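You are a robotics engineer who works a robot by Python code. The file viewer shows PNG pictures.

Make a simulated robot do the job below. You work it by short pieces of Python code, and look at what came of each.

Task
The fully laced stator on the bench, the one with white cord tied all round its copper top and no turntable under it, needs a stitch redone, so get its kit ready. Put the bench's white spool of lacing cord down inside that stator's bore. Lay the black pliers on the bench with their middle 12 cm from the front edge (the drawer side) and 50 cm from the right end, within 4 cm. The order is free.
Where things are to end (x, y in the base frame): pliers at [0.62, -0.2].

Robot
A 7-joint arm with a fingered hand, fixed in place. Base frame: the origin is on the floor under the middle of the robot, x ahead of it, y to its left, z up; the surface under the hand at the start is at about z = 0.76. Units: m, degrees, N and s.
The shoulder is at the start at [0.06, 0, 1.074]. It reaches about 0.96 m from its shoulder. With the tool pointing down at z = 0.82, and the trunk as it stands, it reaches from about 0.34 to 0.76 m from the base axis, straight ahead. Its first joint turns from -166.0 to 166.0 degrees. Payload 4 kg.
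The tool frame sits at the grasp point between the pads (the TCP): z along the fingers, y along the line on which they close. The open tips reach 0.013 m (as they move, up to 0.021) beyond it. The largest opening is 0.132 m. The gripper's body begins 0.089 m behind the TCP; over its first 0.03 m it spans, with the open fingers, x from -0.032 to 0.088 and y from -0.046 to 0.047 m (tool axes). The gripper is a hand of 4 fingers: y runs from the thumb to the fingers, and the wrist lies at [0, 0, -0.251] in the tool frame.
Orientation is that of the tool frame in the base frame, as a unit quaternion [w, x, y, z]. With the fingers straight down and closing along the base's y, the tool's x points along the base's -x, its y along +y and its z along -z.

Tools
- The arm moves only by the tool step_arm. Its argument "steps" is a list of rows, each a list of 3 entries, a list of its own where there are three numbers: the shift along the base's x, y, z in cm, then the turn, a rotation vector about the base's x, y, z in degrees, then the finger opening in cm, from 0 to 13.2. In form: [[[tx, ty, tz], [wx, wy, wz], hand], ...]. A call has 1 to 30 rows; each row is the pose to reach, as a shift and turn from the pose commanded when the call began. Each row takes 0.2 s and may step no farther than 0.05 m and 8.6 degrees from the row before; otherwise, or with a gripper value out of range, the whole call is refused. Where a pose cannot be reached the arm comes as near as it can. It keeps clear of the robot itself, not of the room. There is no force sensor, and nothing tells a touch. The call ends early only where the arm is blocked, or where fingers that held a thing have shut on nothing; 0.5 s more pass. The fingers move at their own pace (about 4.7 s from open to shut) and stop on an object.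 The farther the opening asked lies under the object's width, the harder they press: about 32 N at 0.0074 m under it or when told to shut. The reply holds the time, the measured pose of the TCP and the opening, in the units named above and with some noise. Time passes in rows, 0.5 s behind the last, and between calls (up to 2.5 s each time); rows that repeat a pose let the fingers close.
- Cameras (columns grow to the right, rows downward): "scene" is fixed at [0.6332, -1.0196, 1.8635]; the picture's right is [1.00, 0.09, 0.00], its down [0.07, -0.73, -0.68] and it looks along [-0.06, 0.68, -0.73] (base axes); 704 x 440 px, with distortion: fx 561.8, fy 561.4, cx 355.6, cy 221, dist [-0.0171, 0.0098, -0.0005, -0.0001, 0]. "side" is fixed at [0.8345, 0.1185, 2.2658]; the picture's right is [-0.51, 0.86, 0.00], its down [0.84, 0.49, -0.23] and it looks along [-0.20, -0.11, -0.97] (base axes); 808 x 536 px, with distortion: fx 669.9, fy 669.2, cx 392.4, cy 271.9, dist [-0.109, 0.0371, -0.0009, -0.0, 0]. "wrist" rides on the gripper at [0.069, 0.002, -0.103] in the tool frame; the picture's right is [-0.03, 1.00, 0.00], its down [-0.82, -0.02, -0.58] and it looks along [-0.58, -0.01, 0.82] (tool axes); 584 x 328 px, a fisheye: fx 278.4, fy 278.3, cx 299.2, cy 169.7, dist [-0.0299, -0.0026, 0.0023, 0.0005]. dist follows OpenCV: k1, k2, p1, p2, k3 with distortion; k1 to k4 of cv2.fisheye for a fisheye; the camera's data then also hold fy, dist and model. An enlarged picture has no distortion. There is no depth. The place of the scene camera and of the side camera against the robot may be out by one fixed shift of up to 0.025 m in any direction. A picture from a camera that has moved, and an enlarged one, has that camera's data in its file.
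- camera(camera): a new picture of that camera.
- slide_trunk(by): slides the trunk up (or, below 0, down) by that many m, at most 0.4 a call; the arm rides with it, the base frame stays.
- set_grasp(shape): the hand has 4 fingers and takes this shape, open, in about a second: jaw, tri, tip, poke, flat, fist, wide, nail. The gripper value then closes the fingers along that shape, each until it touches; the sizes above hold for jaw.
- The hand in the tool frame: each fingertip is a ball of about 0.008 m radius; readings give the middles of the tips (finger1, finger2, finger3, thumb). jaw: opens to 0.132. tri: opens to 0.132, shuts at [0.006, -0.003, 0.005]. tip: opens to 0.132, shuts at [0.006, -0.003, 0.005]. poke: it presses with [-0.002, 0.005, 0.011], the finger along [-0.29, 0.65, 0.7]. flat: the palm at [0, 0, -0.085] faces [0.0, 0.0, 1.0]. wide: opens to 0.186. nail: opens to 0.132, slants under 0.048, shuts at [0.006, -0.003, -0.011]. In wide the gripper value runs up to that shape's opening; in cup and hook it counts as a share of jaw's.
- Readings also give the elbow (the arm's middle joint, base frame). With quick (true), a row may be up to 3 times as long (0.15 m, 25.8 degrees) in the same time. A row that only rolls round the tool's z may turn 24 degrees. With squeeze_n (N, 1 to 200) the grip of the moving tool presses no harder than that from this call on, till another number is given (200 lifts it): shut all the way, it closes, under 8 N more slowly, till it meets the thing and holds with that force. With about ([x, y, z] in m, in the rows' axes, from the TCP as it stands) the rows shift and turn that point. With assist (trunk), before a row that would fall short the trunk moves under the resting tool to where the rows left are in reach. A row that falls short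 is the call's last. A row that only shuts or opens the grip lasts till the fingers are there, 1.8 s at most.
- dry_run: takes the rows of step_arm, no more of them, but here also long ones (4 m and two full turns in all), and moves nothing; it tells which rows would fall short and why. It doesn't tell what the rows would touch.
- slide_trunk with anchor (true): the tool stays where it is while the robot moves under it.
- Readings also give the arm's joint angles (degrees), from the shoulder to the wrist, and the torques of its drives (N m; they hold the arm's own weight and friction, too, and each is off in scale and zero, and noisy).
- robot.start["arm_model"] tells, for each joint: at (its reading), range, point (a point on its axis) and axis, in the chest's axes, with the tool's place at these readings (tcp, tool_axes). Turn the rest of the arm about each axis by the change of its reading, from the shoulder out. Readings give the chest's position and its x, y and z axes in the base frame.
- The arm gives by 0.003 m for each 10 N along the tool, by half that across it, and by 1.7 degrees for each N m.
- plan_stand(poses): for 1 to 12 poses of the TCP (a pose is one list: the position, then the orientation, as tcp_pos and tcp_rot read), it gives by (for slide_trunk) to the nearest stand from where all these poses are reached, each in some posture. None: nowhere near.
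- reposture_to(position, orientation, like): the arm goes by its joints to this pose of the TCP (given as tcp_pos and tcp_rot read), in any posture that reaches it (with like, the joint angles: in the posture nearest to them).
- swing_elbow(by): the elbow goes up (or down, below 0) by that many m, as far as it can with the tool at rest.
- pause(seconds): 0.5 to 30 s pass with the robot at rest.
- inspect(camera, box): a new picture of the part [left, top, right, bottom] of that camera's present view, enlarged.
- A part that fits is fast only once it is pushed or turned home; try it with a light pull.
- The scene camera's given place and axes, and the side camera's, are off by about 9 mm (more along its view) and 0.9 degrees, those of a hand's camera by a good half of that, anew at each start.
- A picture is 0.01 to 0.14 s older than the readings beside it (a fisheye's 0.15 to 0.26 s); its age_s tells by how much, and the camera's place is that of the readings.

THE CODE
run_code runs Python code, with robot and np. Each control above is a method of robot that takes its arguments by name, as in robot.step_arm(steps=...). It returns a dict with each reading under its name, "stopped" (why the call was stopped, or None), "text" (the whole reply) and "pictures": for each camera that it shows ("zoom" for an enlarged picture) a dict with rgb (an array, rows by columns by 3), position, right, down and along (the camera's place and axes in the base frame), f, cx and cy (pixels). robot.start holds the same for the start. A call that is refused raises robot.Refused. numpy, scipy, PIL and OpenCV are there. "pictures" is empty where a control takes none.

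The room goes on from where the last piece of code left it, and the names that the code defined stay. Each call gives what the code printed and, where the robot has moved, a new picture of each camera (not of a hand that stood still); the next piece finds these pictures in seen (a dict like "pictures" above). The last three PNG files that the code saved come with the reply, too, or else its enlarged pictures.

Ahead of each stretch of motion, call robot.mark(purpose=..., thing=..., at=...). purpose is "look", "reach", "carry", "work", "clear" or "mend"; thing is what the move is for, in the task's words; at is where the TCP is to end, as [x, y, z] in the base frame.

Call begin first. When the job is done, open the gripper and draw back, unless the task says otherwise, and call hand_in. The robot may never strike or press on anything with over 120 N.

Request:
begin()

```text
The code runs in /workdir/runs/start0.
time_s: 0.0
tcp_pos: [0.5006, 0.0153, 1.1675]
tcp_rot: [0.001, 0.0, 1.0, 0.0]
width: 0.1318
shape: jaw
fingertips: [[0.0181, 0.074, 0.0045], [-0.0181, 0.074, 0.0046], [-0.0181, -0.0738, 0.0038], [0.0184, -0.0742, 0.0053]]
joint angles: [-0.7, 11.2, 1.5, 87.2, -0.3, 81.6, -87.8]
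joint torques: [-0.17, -12.93, 1.07, -7.68, -0.09, 0.11, -0.05]
elbow: [0.1668, 0.0011, 1.4286]
trunk travel left (down, up): [-0.519, 0.071]
chest position: [0.0007, 0.0007, 1.0741]
chest axes: [[1.0, 0.0, -0.0002], [0.0, 1.0, 0.0], [0.0002, 0.0, 1.0]]
at 0 s; pictures: scene, wrist, side
```

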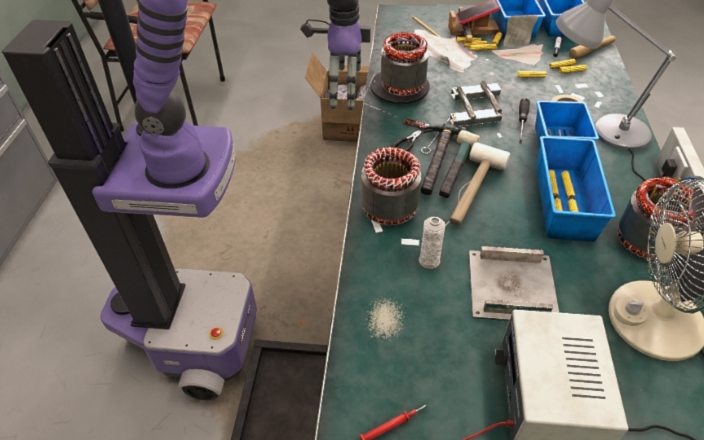

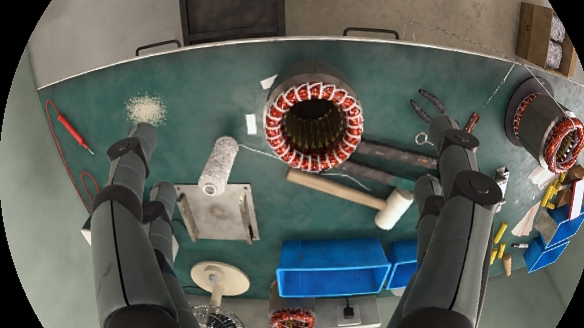

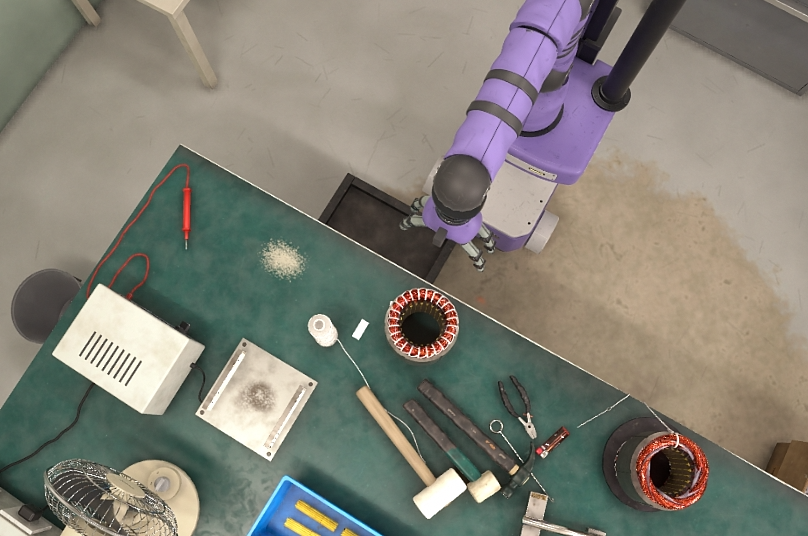

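```python
print(robot.start.keys())
print(robot.start['arm_model'])
for k,p in robot.start['pictures'].items():
    print(k,{a:b for a,b in p.items() if a!='rgb'})
r1=robot.inspect(camera='side',box=[470,360,590,510])
r2=robot.inspect(camera='side',box=[290,270,480,410])
r3=robot.inspect(camera='scene',box=[350,100,520,280])
for r in (r1,r2,r3):
    print(r['text']); print({a:b for a,b in r['pictures']['zoom'].items() if a!='rgb'}, r['pictures']['zoom']['rgb'].shape)
```

```text
dict_keys(['stopped', 'text', 'time_s', 'tcp_pos', 'tcp_rot', 'width', 'shape', 'fingertips', 'joint angles', 'joint torques', 'elbow', 'trunk travel left (down, up)', 'chest position', 'chest axes', 'pictures', 'arm_model'])
{'at': [-0.69, 11.2, 1.52, 87.17, -0.3, 81.65, -87.77], 'range': [[-164.0, 164.0], [-84.0, 118.0], [-147.0, 147.0], [2.0, 147.0], [-164.0, 164.0], [-115.0, 115.0], [-172.0, 172.0]], 'point': [[0.0599, 0.0, -0.1654], [0.0598, 0.0, 0.0002], [0.0813, 0.0002, 0.109], [0.1683, 0.0022, 0.3555], [0.2783, 0.0063, 0.3773], [0.5004, 0.015, 0.3447], [0.5004, 0.015, 0.2747]], 'axis': [[0.0002, 0.0, -1.0], [-0.0121, 0.9999, 0.0], [0.194, 0.0023, 0.981], [-0.0382, 0.9993, 0.0052], [0.9887, 0.0385, -0.1452], [-0.0389, 0.9992, 0.0], [0.0001, 0.0, -1.0]], 'slides': [False, False, False, False, False, False, False], 'tcp': [0.5004, 0.015, 0.0933], 'tool_axes': [[-1.0, 0.0, -0.0001], [0.0, 1.0, 0.0], [0.0001, 0.0, -1.0]]}
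scene {'position': array([ 0.6332, -1.0196,  1.8635]), 'right': array([0.9959, 0.0903, 0.    ]), 'down': array([ 0.0664, -0.732 , -0.6781]), 'along': array([-0.0613,  0.6753, -0.735 ]), 'f': 561.8, 'cx': 355.6, 'cy': 221.0, 'fy': 561.4, 'dist': array([-0.0171,  0.0098, -0.0005, -0.0001,  0.    ]), 'model': 'radial', 'age_s': 0.107}
wrist {'position': array([0.4295, 0.0162, 1.2698]), 'right': array([0.025 , 0.9997, 0.0012]), 'down': array([ 0.8159, -0.0211,  0.5778]), 'along': array([ 0.5776, -0.0134, -0.8161]), 'f': 278.4, 'cx': 299.2, 'cy': 169.7, 'fy': 278.3, 'dist': array([-0.0299, -0.0026,  0.0023,  0.0005]), 'model': 'fisheye', 'age_s': 0.174}
side {'position': array([0.8345, 0.1185, 2.2658]), 'right': array([-0.5055,  0.8628,  0.    ]), 'down': array([ 0.8404,  0.4923, -0.2264]), 'along': array([-0.1953, -0.1144, -0.974 ]), 'f': 669.9, 'cx': 392.4, 'cy': 271.9, 'fy': 669.2, 'dist': array([-0.109 ,  0.0371, -0.0009, -0.    ,  0.    ]), 'model': 'radial', 'age_s': 0.083}
3.46 times; it has an f, cx and cy of its own
{'position': array([0.8345, 0.1185, 2.2658]), 'right': array([-0.5055,  0.8628,  0.    ]), 'down': array([ 0.8404,  0.4923, -0.2264]), 'along': array([-0.1953, -0.1144, -0.974 ]), 'f': 2319.2, 'cx': -81.1, 'cy': -306.5, 'age_s': 0.083} (539, 808, 3)
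3.81 times; it has an f, cx and cy of its own
{'position': array([0.8345, 0.1185, 2.2658]), 'right': array([-0.5055,  0.8628,  0.    ]), 'down': array([ 0.8404,  0.4923, -0.2264]), 'along': array([-0.1953, -0.1144, -0.974 ]), 'f': 2554.2, 'cx': 432.5, 'cy': 7.3, 'age_s': 0.083} (539, 808, 3)
2.45 times; it has an f, cx and cy of its own
{'position': array([ 0.6332, -1.0196,  1.8635]), 'right': array([0.9959, 0.0903, 0.    ]), 'down': array([ 0.0664, -0.732 , -0.6781]), 'along': array([-0.0613,  0.6753, -0.735 ]), 'f': 1374.5, 'cx': 157.3, 'cy': 296.7, 'age_s': 0.107} (442, 704, 3)
at 0 s; pictures: 002_zoom.png, 003_zoom.png, 004_zoom.png
```

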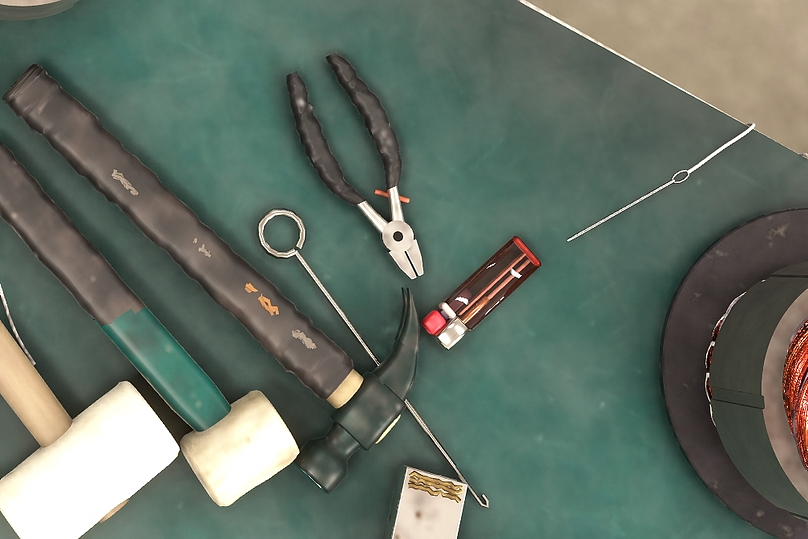

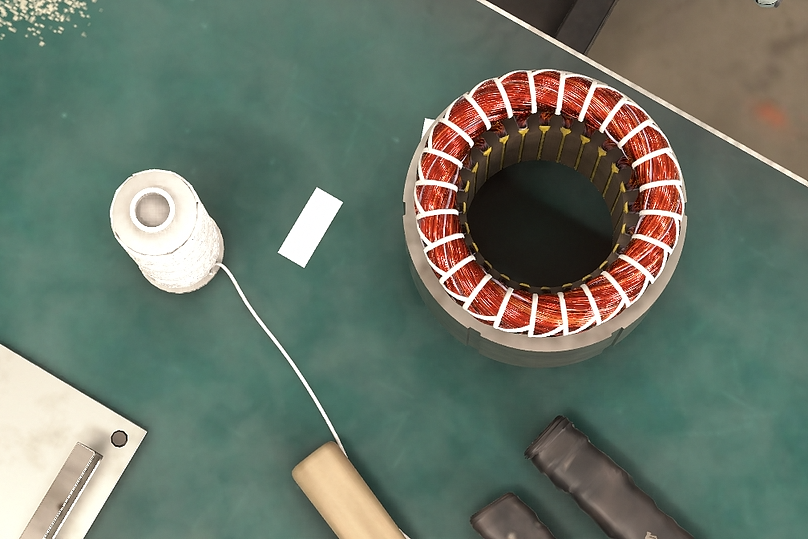

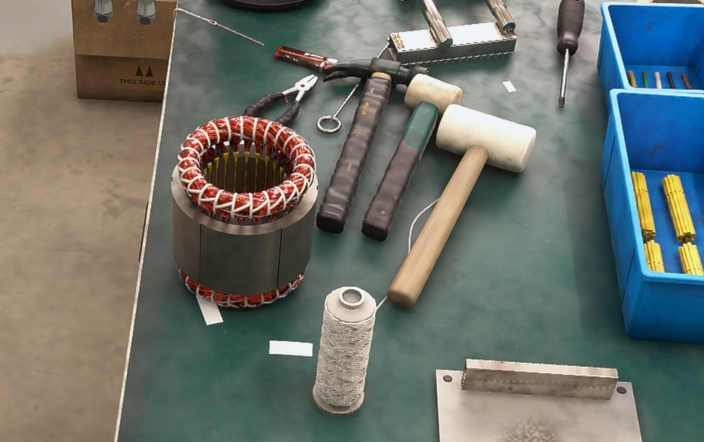

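```python
import cv2
from PIL import Image
P0=robot.start['pictures']
Z={'sideP':r1['pictures']['zoom'],'sideS':r2['pictures']['zoom'],'scene':r3['pictures']['zoom']}
def ray(p,u,v):
    f=p['f'];fy=p.get('fy',f)
    K=np.array([[f,0,p['cx']],[0,fy,p['cy']],[0,0,1]])
    pt=np.array([[[u,v]]],float)
    if 'dist' in p and p.get('model')=='fisheye': x,y=cv2.fisheye.undistortPoints(pt,K,np.array(p['dist'],float))[0,0]
    elif 'dist' in p: x,y=cv2.undistortPoints(pt,K,np.array(p['dist'],float))[0,0]
    else: x,y=(u-p['cx'])/f,(v-p['cy'])/fy
    d=x*np.array(p['right'])+y*np.array(p['down'])+np.array(p['along'])
    return np.array(p['position']),d/np.linalg.norm(d)
def atz(p,u,v,z):
    o,d=ray(p,u,v); return o+d*(z-o[2])/d[2]
def tri(*obs):
    A=np.zeros((3,3));b=np.zeros(3);rs=[]
    for p,u,v in obs:
        o,d=ray(p,u,v);M=np.eye(3)-np.outer(d,d);A+=M;b+=M@o;rs.append((o,M))
    x=np.linalg.solve(A,b)
    return x.round(4),[round(float(np.linalg.norm(M@(x-o))),4) for o,M in rs]
def proj(p,X):
    X=np.atleast_2d(np.array(X,float))-np.array(p['position'])
    c=np.stack([X@np.array(p['right']),X@np.array(p['down']),X@np.array(p['along'])],1)
    f=p['f'];fy=p.get('fy',f)
    K=np.array([[f,0,p['cx']],[0,fy,p['cy']],[0,0,1]])
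    if 'dist' in p and p.get('model')=='fisheye': return cv2.fisheye.projectPoints(c[None],np.zeros(3),np.zeros(3),K,np.array(p['dist'],float))[0][0]
    return cv2.projectPoints(c,np.zeros(3),np.zeros(3),K,np.array(p.get('dist',np.zeros(5)),float))[0][:,0]
Z['sceneSp']=robot.inspect(camera='scene',box=[350,135,480,280])['pictures']['zoom']
Z['wS']=robot.inspect(camera='wrist',box=[180,50,400,210])['pictures']['zoom']
Z['wP']=robot.inspect(camera='wrist',box=[380,60,520,170])['pictures']['zoom']
```

```text
at 0 s; pictures: 005_zoom.png, 006_zoom.png, 007_zoom.png
```

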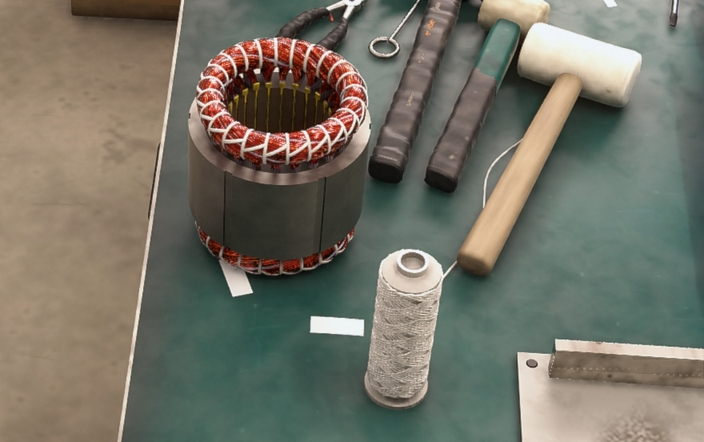

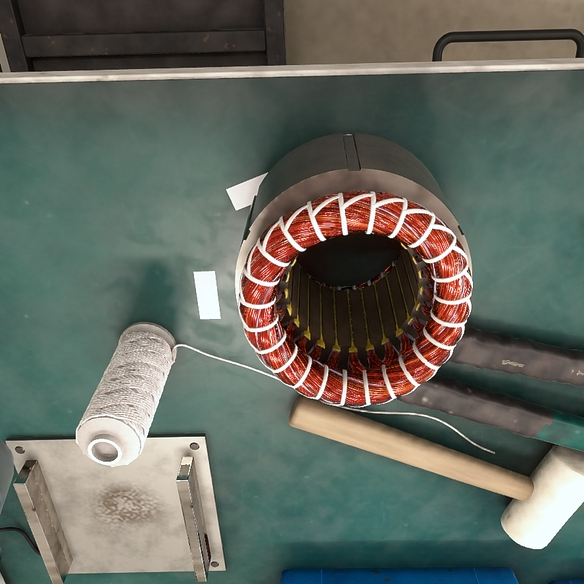

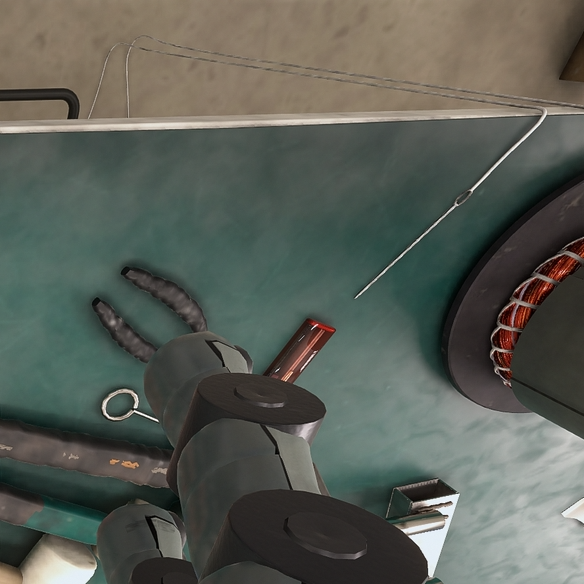

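```python
F={'l1':[('sideS',317,187),('sceneSp',310,333),('wS',194,271)],
'l2':[('sideS',343,203),('sceneSp',311,317),('wS',215,271)],
'l3':[('sideS',304,267),('sceneSp',364,320),('wS',220,318)],
'l4':[('sideS',278,251),('sceneSp',363,335),('wS',199,319)],
'sptop':[('sideS',152,209),('sceneSp',413,261),('wS',104,451)],
'ring':[('sideP',281,233),('sceneSp',384,47),('wP',120,405)],
'needle':[('sideP',568,240),('scene',263,44),('wP',355,298)],
'hole':[('sideS',119,438),('sceneSp',532,363),('wS',194,446)],
}
for k,o in F.items():
    ob=[(Z[a],u,v) for a,u,v in o]
    print(k,'all',tri(*ob),'side+scene',tri(ob[0],ob[1]),'scene+w',tri(ob[1],ob[2]),'side+w',tri(ob[0],ob[2]))
    print('    z=.76',[atz(*q,0.76).round(4) for q in ob])
```

```text
l1 all (array([ 0.6598, -0.0783,  0.758 ]), [0.0158, 0.0064, 0.019]) side+scene (array([ 0.6633, -0.0642,  0.7461]), [0.0028, 0.0028]) scene+w (array([ 0.6569, -0.0906,  0.7695]), [0.0095, 0.0095]) side+w (array([ 0.6577, -0.0803,  0.7497]), [0.0171, 0.0171])
    z=.76 [array([ 0.6621, -0.0622,  0.76  ]), array([ 0.6657, -0.0768,  0.76  ]), array([ 0.6513, -0.0953,  0.76  ])]
l2 all (array([ 0.6603, -0.0602,  0.7574]), [0.016, 0.0063, 0.0192]) side+scene (array([ 0.6636, -0.0458,  0.7458]), [0.0027, 0.0027]) scene+w (array([ 0.6572, -0.073 ,  0.7696]), [0.0094, 0.0094]) side+w (array([ 0.6586, -0.0624,  0.7476]), [0.0172, 0.0172])
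    z=.76 [array([ 0.6626, -0.0439,  0.76  ]), array([ 0.6659, -0.0588,  0.76  ]), array([ 0.6517, -0.0775,  0.76  ])]
l3 all (array([ 0.7051, -0.0606,  0.758 ]), [0.0161, 0.0067, 0.0196]) side+scene (array([ 0.7089, -0.0461,  0.747 ]), [0.0031, 0.0031]) scene+w (array([ 0.7016, -0.0736,  0.7699]), [0.0099, 0.0099]) side+w (array([ 0.7037, -0.0629,  0.7483]), [0.0175, 0.0175])
    z=.76 [array([ 0.707 , -0.0442,  0.76  ]), array([ 0.711 , -0.0581,  0.76  ]), array([ 0.6964, -0.0783,  0.76  ])]
l4 all (array([ 0.7045, -0.0789,  0.7602]), [0.0165, 0.0064, 0.0197]) side+scene (array([ 0.7084, -0.0643,  0.7482]), [0.0028, 0.0028]) scene+w (array([ 0.7009, -0.0917,  0.7719]), [0.0098, 0.0098]) side+w (array([ 0.7028, -0.081 ,  0.7519]), [0.0177, 0.0177])
    z=.76 [array([ 0.7066, -0.0624,  0.76  ]), array([ 0.7104, -0.075 ,  0.76  ]), array([ 0.6969, -0.0971,  0.76  ])]
sptop all (array([ 0.731 , -0.1298,  0.9101]), [0.0156, 0.006, 0.0186]) side+scene (array([ 0.7356, -0.1163,  0.9   ]), [0.0022, 0.0022]) scene+w (array([ 0.7279, -0.1414,  0.9179]), [0.0094, 0.0094]) side+w (array([ 0.7287, -0.1312,  0.9065]), [0.0168, 0.0168])
    z=.76 [array([ 0.723, -0.14 ,  0.76 ]), array([0.7529, 0.0144, 0.76  ]), array([ 0.8459, -0.2147,  0.76  ])]
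ring all (array([0.7227, 0.3075, 0.7472]), [0.0113, 0.0077, 0.016]) side+scene (array([0.7225, 0.317 , 0.7491]), [0.0043, 0.0043]) scene+w (array([0.7192, 0.2876, 0.764 ]), [0.0089, 0.0089]) side+w (array([0.7234, 0.3094, 0.7309]), [0.0124, 0.0124])
    z=.76 [array([0.719 , 0.3163, 0.76  ]), array([0.7258, 0.3028, 0.76  ]), array([0.7126, 0.2828, 0.76  ])]
needle all (array([0.6345, 0.4732, 0.739 ]), [0.0087, 0.0085, 0.0133]) side+scene (array([0.6341, 0.4773, 0.7463]), [0.0048, 0.0048]) scene+w (array([0.6333, 0.4493, 0.7575]), [0.0087, 0.0087]) side+w (array([0.6332, 0.4772, 0.7229]), [0.0092, 0.0092])
    z=.76 [array([0.6311, 0.4748, 0.76  ]), array([0.6388, 0.4572, 0.76  ]), array([0.6248, 0.4386, 0.76  ])]
hole all (array([ 0.8449, -0.1017,  0.7652]), [0.0167, 0.0059, 0.0198]) side+scene (array([ 0.8497, -0.0871,  0.7537]), [0.0027, 0.0027]) scene+w (array([ 0.8397, -0.1145,  0.7762]), [0.0096, 0.0096]) side+w (array([ 0.8442, -0.1038,  0.7583]), [0.018, 0.018])
    z=.76 [array([ 0.8471, -0.0857,  0.76  ]), array([ 0.8511, -0.0929,  0.76  ]), array([ 0.8417, -0.1216,  0.76  ])]
at 0 s; pictures: none, as the robot has not moved
```

```python
Z['sceneH']=robot.inspect(camera='scene',box=[295,10,395,115])['pictures']['zoom']
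Z['sideH']=robot.inspect(camera='side',box=[390,180,510,280])['pictures']['zoom']
from scipy.spatial.transform import Rotation as Rot
def Rq(q): return Rot.from_quat([q[1],q[2],q[3],q[0]])
def tips(r): return np.array(r['tcp_pos'])+Rq(r['tcp_rot']).apply(np.array(r['fingertips']))
T=tips(robot.start);print(T)
def overlay(p,X,name,rad=4,scale=1):
    im=np.ascontiguousarray(p['rgb']).copy()
    if scale!=1: im=cv2.resize(im,None,fx=scale,fy=scale,interpolation=cv2.INTER_CUBIC)
    for i,(u,v) in enumerate(proj(p,X)):
        cv2.circle(im,(int(round((u+.5)*scale-.5)),int(round((v+.5)*scale-.5))),rad,(255,0,255),1)
    Image.fromarray(im).save(name)
overlay(Z['sceneH'],T,'a.png');overlay(Z['sideH'],T,'b.png');overlay(P0['wrist'],T,'c.png',scale=2)
for p in (Z['sceneH'],Z['sideH'],P0['wrist']): print(proj(p,T))
```

```text
[[ 0.48250904  0.0893      1.16296381]
 [ 0.51870916  0.0893      1.16293621]
 [ 0.51870756 -0.0585      1.16373621]
 [ 0.48221064 -0.0589      1.16216321]]
[[304.10605316 245.0818344 ]
 [370.68940217 248.45784926]
 [341.65289356 410.16916071]
 [268.85809313 409.30209047]]
[[571.74873459 305.6026531 ]
 [517.09903454 400.21928802]
 [115.37152229 175.12510512]
 [170.98487333  83.51465833]]
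[[454.10652606 127.95694753]
 [437.03508167 187.10636166]
 [166.5913696  193.5856747 ]
 [147.15435639 133.49370047]]
at 0 s; pictures: a.png, b.png, c.png
```

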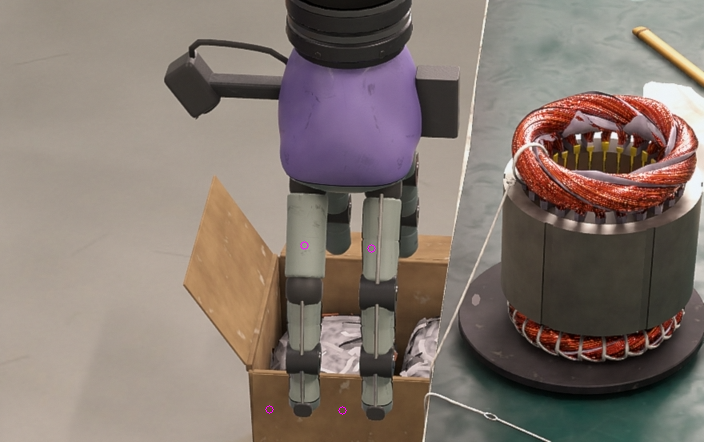

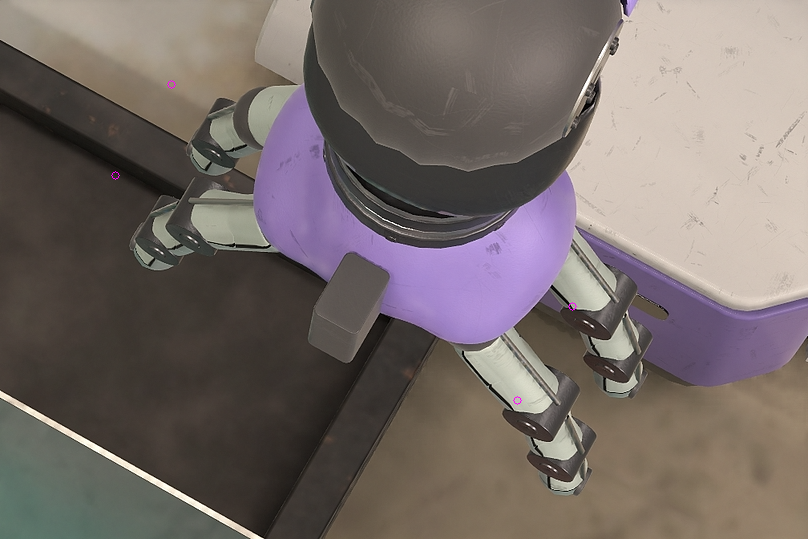

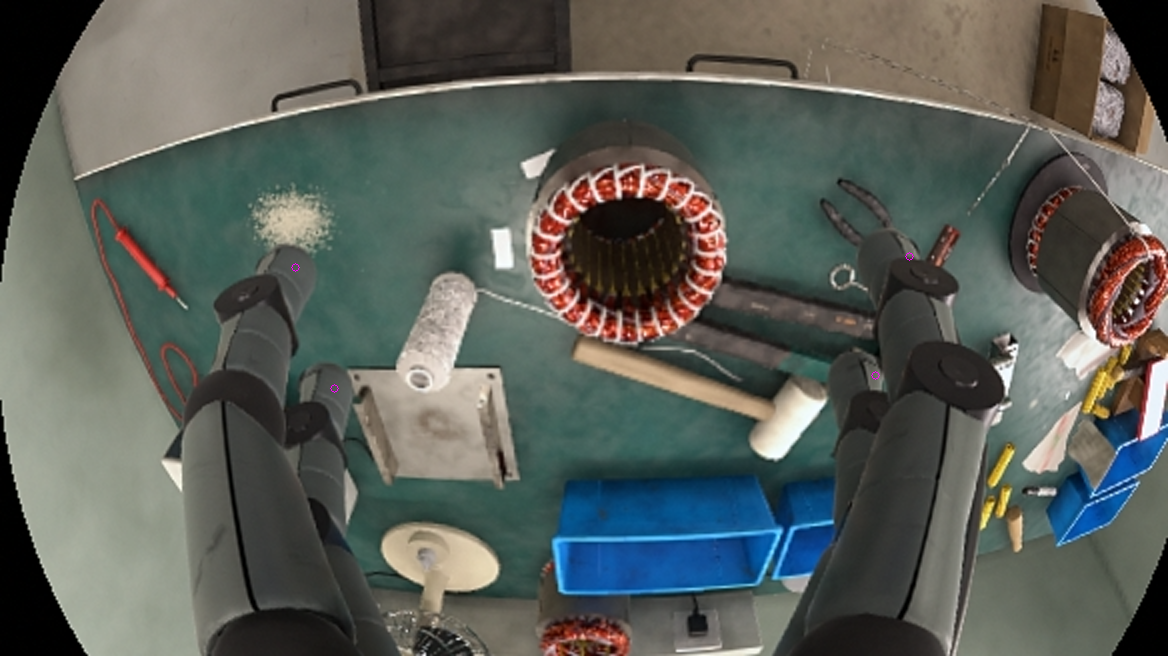

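```python
Z['sideC']=robot.inspect(camera='side',box=[140,130,330,290])['pictures']['zoom']
Z['wC']=robot.inspect(camera='wrist',box=[25,60,175,180])['pictures']['zoom']
Z['sceneC']=robot.inspect(camera='scene',box=[300,280,560,440])['pictures']['zoom']
```

```text
at 0 s; pictures: 010_zoom.png, 011_zoom.png, 012_zoom.png
```

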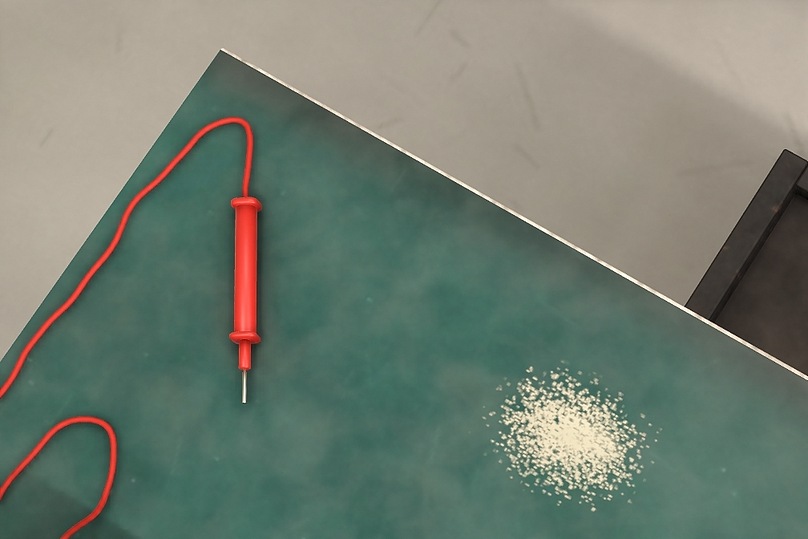

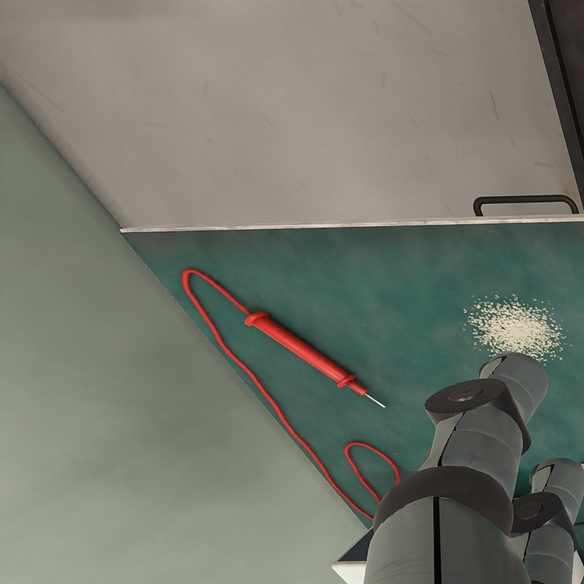

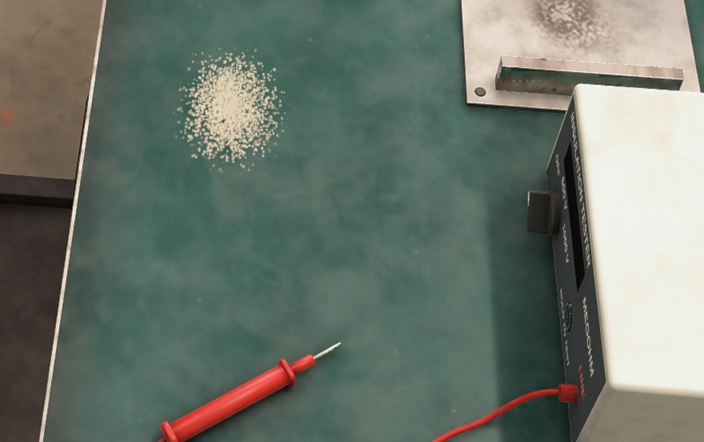

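```python
from scipy.optimize import least_squares
Z['w0']=P0['wrist'];Z['side0']=P0['side'];Z['scene0']=P0['scene']
F['probe']=[('sideC',244,403),('wC',385,407),('sceneC',341,343)]
F['corner']=[('sideC',221,48),('wC',120,230)]
F['eye']=[('sideP',681,177),('wP',463,198),('sceneH',491,416)]
TOOLR={k:Rq(robot.start['tcp_rot']) for k in Z if k.startswith('w')}
known=[('sceneH',338,240,T[0]),('sceneH',405,243,T[1]),('sceneH',376,406,T[2]),('sceneH',304,403,T[3]),
('sideH',617,378,T[0]),('sideH',563,474,T[1]),('sideH',156,248,T[2]),('sideH',212,154,T[3]),
('w0',444.5,128,T[0]),('w0',428.5,188,T[1]),('w0',162,194.5,T[2]),('w0',143,135.5,T[3])]
def camof(k): return 'scene' if k.startswith('scene') else 'side' if k.startswith('side') else 'wrist'
def corr(p,cam,x,toolR=None):
    q=dict(p)
    if cam=='wrist':
        dp=toolR.apply(x[12:15]);R=Rot.from_rotvec(toolR.apply(x[15:18]))
    else:
        i=0 if cam=='scene' else 6
        dp=x[i:i+3]+x[18:21];R=Rot.from_rotvec(x[i+3:i+6])
    q['position']=np.array(p['position'])+dp
    for a in ('right','down','along'): q[a]=R.apply(np.array(p[a]))
    return q
flat={'l1':0.0003,'l2':0.0003,'l3':0.0003,'l4':0.0003,'ring':0.002,'needle':0.001,'eye':0.001,'corner':0.001}
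def fit(verbose=True):
    names=list(F)
    X0=[tri(*[(Z[a],u,v) for a,u,v in F[n]])[0] for n in names]
    x0=np.r_[np.zeros(21),0.76,np.ravel(X0)]
    def res(x):
        C={k:corr(Z[k],camof(k),x,TOOLR.get(k)) for k in Z}
        r=[x[0:3]/.007,x[3:6]/np.radians(.6),x[6:9]/.007,x[9:12]/np.radians(.6),x[12:15]/.004,x[15:18]/np.radians(.35),x[18:21]/.013,[(x[21]-.76)/.01]]
        for k,u,v,X in known:
            p=C[k];d=np.linalg.norm(X-p['position'])
            r.append((proj(p,X)[0]-[u,v])/p['f']*d/.001)
        for i,n in enumerate(names):
            X=x[22+3*i:25+3*i]
            for k,u,v in F[n]:
                o,d=ray(C[k],u,v); e=(X-o);e=e-d*(e@d); r.append(e/.0007)
            if n in flat: r.append([(X[2]-x[21]-flat[n])/.001])
        return np.concatenate(r)
    s=least_squares(res,x0,x_scale=.01)
    x=s.x
    if verbose:
        print('cost',s.cost,len(s.fun)); print('scene',x[:3].round(4),np.degrees(x[3:6]).round(2),'side',x[6:9].round(4),np.degrees(x[9:12]).round(2),'wrist',x[12:15].round(4),np.degrees(x[15:18]).round(2),'shift',x[18:21].round(4),'h',x[21])
        sd=np.sqrt(np.diag(np.linalg.inv(s.jac.T@s.jac)))
        for i,n in enumerate(names): print(n,x[22+3*i:25+3*i].round(4),sd[22+3*i:25+3*i].round(4))
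    return x,{k:corr(Z[k],camof(k),x,TOOLR.get(k)) for k in Z}
cal,C=fit()
```

```text
cost 10.316360878461964 150
scene [0.0015 0.0008 0.0051] [0.02 0.47 0.18] side [-0.0042 -0.0041 -0.0062] [-0.52  0.14 -0.24] wrist [ 0.0014  0.0037 -0.0026] [-0.13  0.32 -0.21] shift [-0.0092 -0.0116 -0.0036] h 0.7644740792995024
l1 [ 0.6459 -0.0891  0.7645] [0.0018 0.0013 0.0026]
l2 [ 0.6462 -0.0712  0.7645] [0.0018 0.0013 0.0026]
l3 [ 0.6906 -0.0716  0.7649] [0.0019 0.0013 0.0027]
l4 [ 0.6903 -0.0896  0.7658] [0.0019 0.0014 0.0027]
sptop [ 0.7176 -0.1395  0.9144] [0.0016 0.0012 0.002 ]
ring [0.7043 0.2856 0.767 ] [0.0021 0.0022 0.0027]
needle [0.6177 0.4421 0.7655] [0.0022 0.0029 0.0027]
hole [ 0.8291 -0.1122  0.7714] [0.0023 0.0016 0.0029]
probe [ 0.7129 -0.5238  0.7765] [0.0024 0.0028 0.0031]
corner [ 0.4981 -0.6947  0.7651] [0.0026 0.0038 0.0027]
eye [0.5479 0.4862 0.7648] [0.0022 0.0032 0.0027]
at 0 s; pictures: none, as the robot has not moved
```

```python
H=cal[21]
print('stator top ctr',tri((C['sideS'],549,203),(C['sceneSp'],282,95),(C['wS'],356,302)))
print('spool base', atz(C['sceneSp'],396,384,H+.003), atz(C['sideS'],183,252,H+.003))
for n,(u,v) in dict(h1=(294,76),h2=(333,57),pivot=(398,236),tip=(417,277),h1b=(356,199),h2b=(392,186),h1m=(313,145),h2m=(378,118),h1o=(303,148),h2o=(389,113),claw=(405,289),ring=(281,233),lighterA=(430,325),lighterB=(527,250)).items():
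    print(n,atz(C['sideP'],u,v,H+.007).round(4))
print('pl tip',tri((C['sideP'],417,277),(C['scene'],316,76)))
print('pl h1',tri((C['sideP'],294,76),(C['wP'],96,301)))
print('pl h2',tri((C['sideP'],333,57),(C['wP'],124,271)))
print('claw',tri((C['sideP'],405,289),(C['scene'],324,79)))
def circ(c,r,z,n=48):
    a=np.linspace(0,2*np.pi,n,endpoint=False); return np.c_[c[0]+r*np.cos(a),c[1]+r*np.sin(a),np.full(n,z)]
sc=tri((C['sideS'],549,203),(C['sceneSp'],282,95),(C['wS'],356,302))[0]
sp=np.array([0.7176,-0.1395])
X=np.r_[circ(sc,.05,sc[2]),circ(sc,.075,sc[2]),circ(sc,.048,H+.02),circ(sp,.024,H),circ(sp,.022,.905)]
overlay(C['sideS'],X,'a.png',1,2);overlay(C['sceneSp'],X,'b.png',1,2);overlay(C['wS'],X,'c.png',1,2)
```

```text
stator top ctr (array([0.6082, 0.0409, 0.9117]), [0.0005, 0.0023, 0.0026])
spool base [ 0.71807586 -0.14081828  0.76747408] [ 0.71864494 -0.13713541  0.76747408]
h1 [0.6151 0.2462 0.7715]
h2 [0.5921 0.262  0.7715]
pivot [0.6697 0.3484 0.7715]
tip [0.6858 0.37   0.7715]
h1b [0.6628 0.3154 0.7715]
h2b [0.6445 0.3311 0.7715]
h1m [0.647  0.2767 0.7715]
h2m [0.6117 0.3042 0.7715]
h1o [0.6518 0.2721 0.7715]
h2o [0.6054 0.3088 0.7715]
claw [0.6959 0.3669 0.7715]
ring [0.7046 0.2846 0.7715]
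lighterA [0.7073 0.3901 0.7715]
lighterB [0.637  0.4215 0.7715]
pl tip (array([0.6865, 0.3694, 0.7745]), [0.0005, 0.0005])
pl h1 (array([0.6148, 0.2461, 0.7672]), [0.0006, 0.0006])
pl h2 (array([0.5922, 0.2616, 0.7677]), [0.001, 0.001])
claw (array([0.6967, 0.3666, 0.7726]), [0.0006, 0.0006])
at 0 s; pictures: a.png, b.png, c.png
```

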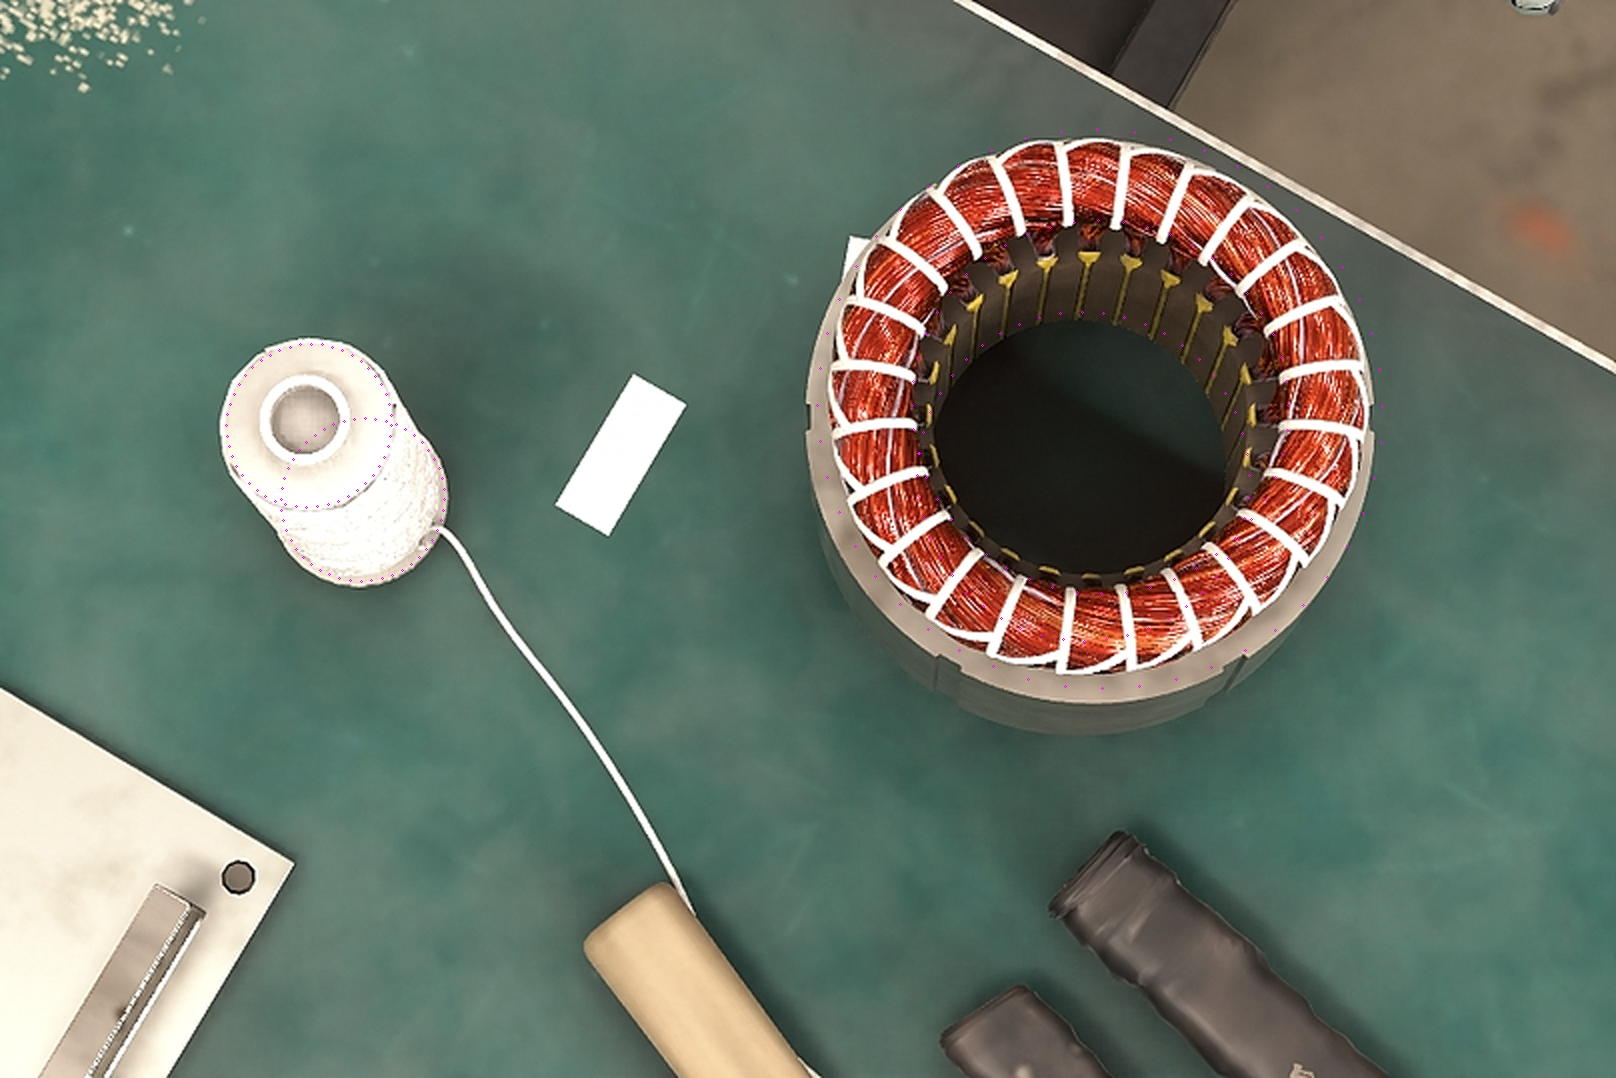

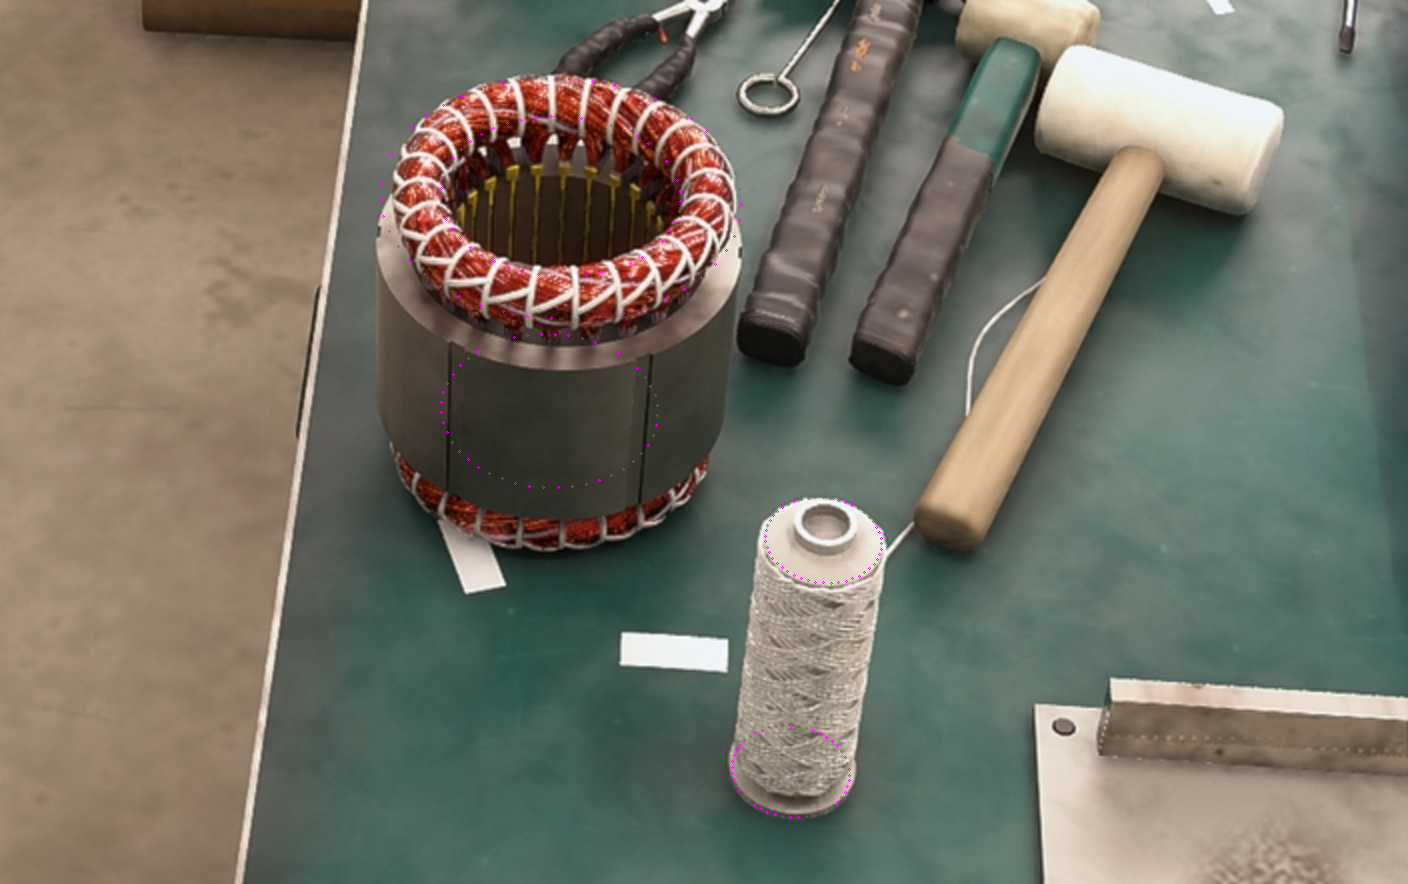

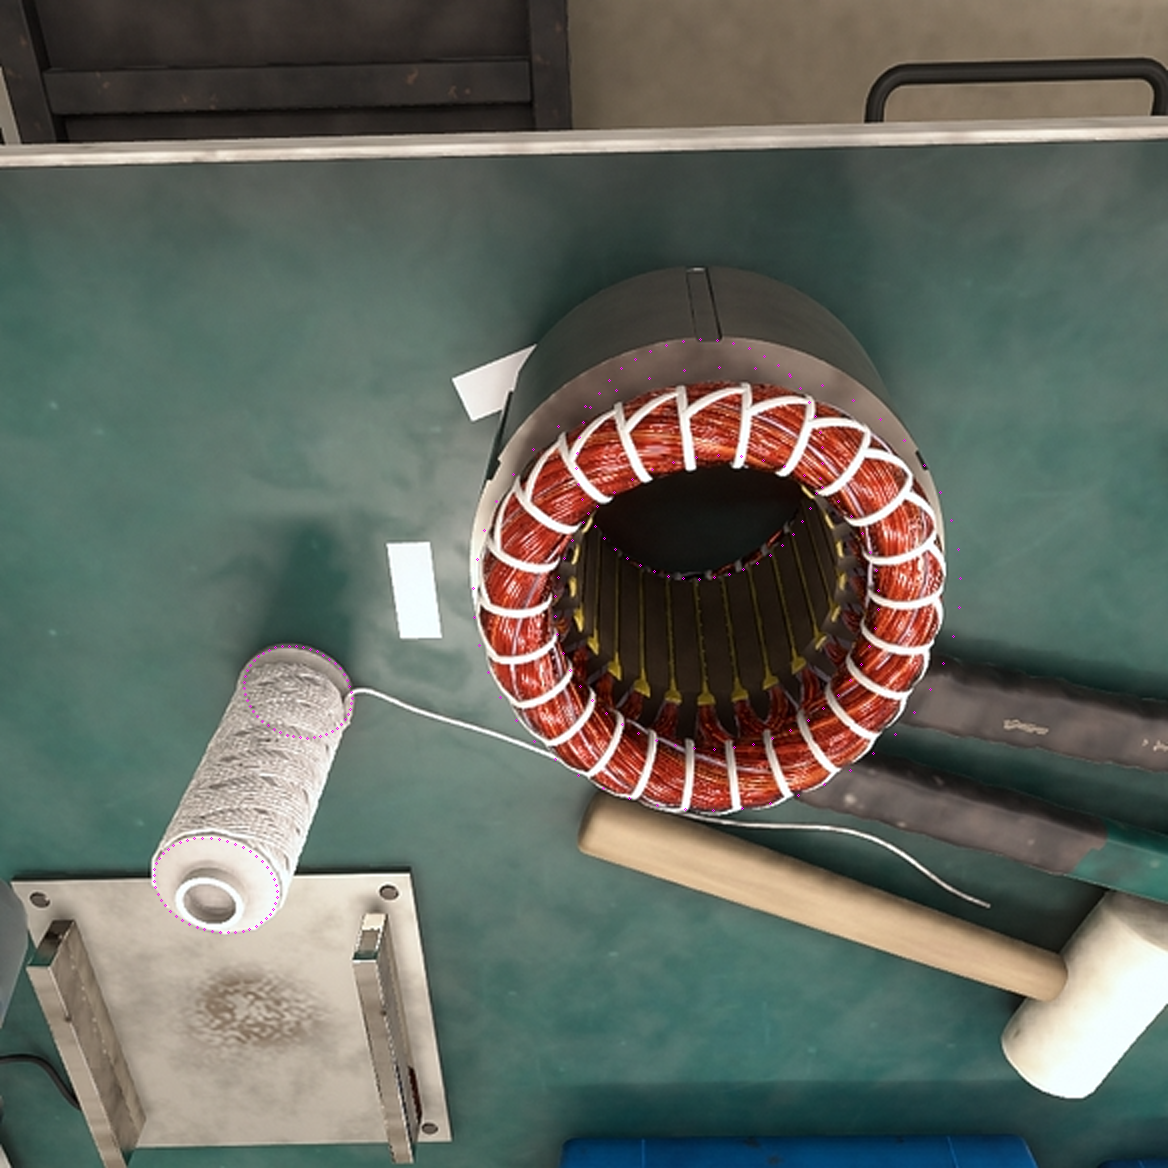

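```python
sil={'sideS':[(1100,139),(832,400),(1366,400),(1100,672),(914,402),(1282,402),(1100,226),(1098,588)],
'sceneSp':[(394,195),(737,200),(560,75),(560,327),(447,205),(681,205),(560,136),(565,265)],
'wS':[(479,590),(945,585),(715,382),(705,812),(553,600),(870,600),(715,467),(712,740)]}
def rs(x):
    c=circ(x[:2],x[3],x[2],1440);out=[]
    for k,l in sil.items():
        for u,v in l:
            o,d=ray(C[k],(u+.5)/2-.5,(v+.5)/2-.5);e=c-o;e=e-np.outer(e@d,d)
            out.append(np.linalg.norm(e,axis=1).min()-x[4])
    return np.array(out)
s=least_squares(rs,[.608,.04,.912,.06,.011],x_scale=.01,diff_step=1e-3);print(s.x,s.fun.round(4))
print('grit',atz(C['sideC'],570,437,H),atz(C['sideC'],645,475,H))
Z['sidePl']=robot.inspect(camera='side',box=[485,368,560,448])['pictures']['zoom']
Z['scenePl']=robot.inspect(camera='scene',box=[380,115,450,165])['pictures']['zoom']
Z['sceneO']=robot.inspect(camera='scene',box=[560,130,704,290])['pictures']['zoom']
```

```text
[0.60911325 0.03982286 0.91116318 0.0600506  0.01157818] [ 0.0007 -0.0019  0.0005 -0.0012  0.0005 -0.0014 -0.0005 -0.     -0.0014
  0.0009  0.0005  0.0009 -0.0001 -0.0009  0.0023  0.001   0.0006 -0.0002
 -0.0005  0.0008 -0.0011 -0.0004  0.0005  0.0003]
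grit [ 0.61846554 -0.31784633  0.76447408] [ 0.61541825 -0.25811577  0.76447408]
at 0 s; pictures: 013_zoom.png, 014_zoom.png, 015_zoom.png
```

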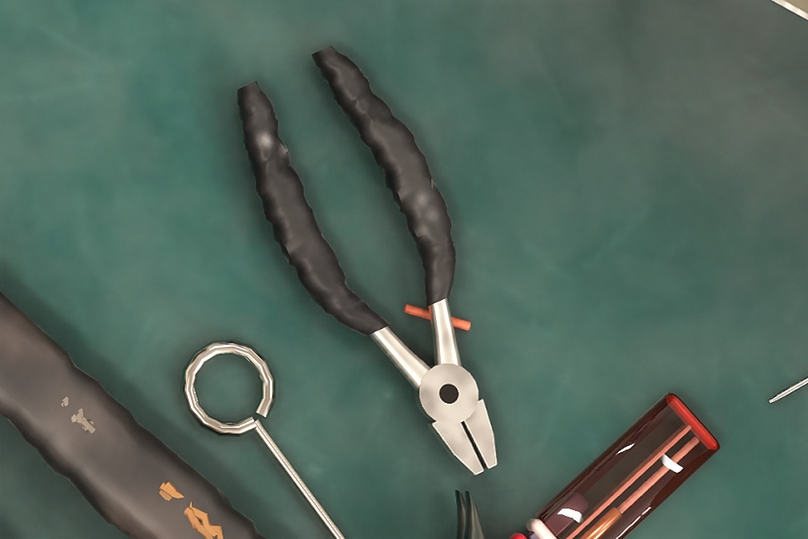

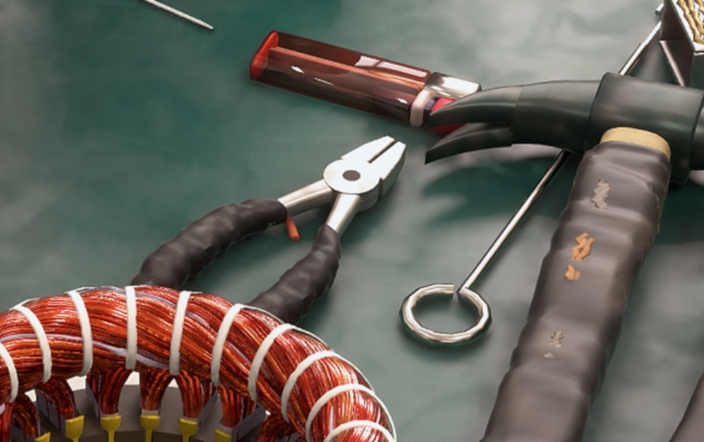

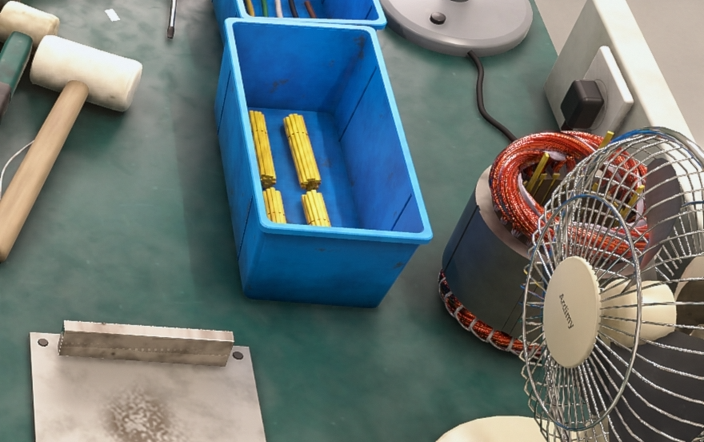

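```python
from scipy.interpolate import PchipInterpolator
from scipy.ndimage import gaussian_filter1d
cmd={'p':np.array([0.5006,0.0153,1.1675]),'yaw':0.0,'w':13.2}
def plan(wps,step=0.04,round_=0.015,ramp=2.0):
    # wps: (x,y,z,yaw,w); smooth polyline with eased ends
    W=np.array([list(cmd['p'])+[cmd['yaw'],cmd['w']]]+[list(w) for w in wps],float)
    seg=np.maximum(np.linalg.norm(np.diff(W[:,:3],axis=0),axis=1),np.abs(np.diff(W[:,3]))/7.5*step)+1e-6
    s=np.r_[0,np.cumsum(seg)];N=1000;u=np.linspace(0,s[-1],N)
    D=np.stack([np.interp(u,s,W[:,i]) for i in range(5)],1)
    if round_>0 and len(W)>2:
        sg=min(round_/s[-1]*N,200)
        E=np.r_[2*D[0]-D[:0:-1],D,2*D[-1]-D[-2::-1]]
        D=gaussian_filter1d(E,sg,axis=0)[N-1:2*N-1]
    n=max(2,int(np.ceil(s[-1]/step+ramp)))
    k=np.arange(n)+.5;v=np.minimum(1,np.minimum(k,n-k)/ramp);t=np.cumsum(v)/v.sum()*s[-1]
    A=np.stack([np.interp(t,u,D[:,i]) for i in range(5)],1);A[-1]=W[-1]
    return A
def rows(A):
    return [[[round(float(c),3) for c in (a[:3]-cmd['p'])*100],[0,0,round(float(a[3]-cmd['yaw']),3)],round(float(np.clip(a[4],0,13.2)),3)] for a in A]
def go(A,**kw):
    r=robot.step_arm(steps=rows(A),**kw)
    cmd.update(p=np.array(A[-1][:3]),yaw=float(A[-1][3]),w=float(A[-1][4]))
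    print(r['text']);print('stopped',r['stopped'],'cmd',cmd)
    return r
whole=np.array([[.7178,-.1393,.96,0,7],[.7178,-.1393,.903,0,7],[.7178,-.1393,1.0,0,4],[.69,-.09,1.085,0,4],[.609,.04,1.085,0,4],[.609,.04,.903,0,4],[.609,.04,.99,0,4],[.63,.29,.92,55,8],[.63,.29,.785,55,8],[.65,.25,.98,55,8],[.65,-.1,.98,11,8],[.61,-.2,.785,11,8]])
print(robot.dry_run(steps=rows(whole))['text'])
A=plan([[.7178,-.1393,1.0,0,7.5],[.7178,-.1393,.955,0,7]]);print(A.round(3))
```

```text
every row is in reach
fingertips at the last pose, as now bent (base frame): [[0.578, -0.131, 0.78], [0.614, -0.124, 0.78], [0.642, -0.269, 0.78], [0.606, -0.276, 0.78]]
[[ 5.0700e-01  1.0000e-02  1.1620e+00  0.0000e+00  1.3019e+01]
 [ 5.2800e-01 -4.0000e-03  1.1460e+00  0.0000e+00  1.2476e+01]
 [ 5.5600e-01 -2.4000e-02  1.1250e+00  0.0000e+00  1.1752e+01]
 [ 5.8300e-01 -4.4000e-02  1.1040e+00  0.0000e+00  1.1028e+01]
 [ 6.1100e-01 -6.3000e-02  1.0820e+00  0.0000e+00  1.0305e+01]
 [ 6.3900e-01 -8.3000e-02  1.0610e+00  0.0000e+00  9.5810e+00]
 [ 6.6600e-01 -1.0200e-01  1.0400e+00  0.0000e+00  8.8570e+00]
 [ 6.9400e-01 -1.2200e-01  1.0190e+00  0.0000e+00  8.1330e+00]
 [ 7.1500e-01 -1.3700e-01  9.9300e-01  0.0000e+00  7.4710e+00]
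 [ 7.1800e-01 -1.3900e-01  9.6500e-01  0.0000e+00  7.1110e+00]
 [ 7.1800e-01 -1.3900e-01  9.5500e-01  0.0000e+00  7.0000e+00]]
at 0 s; pictures: scene, wrist, side
```

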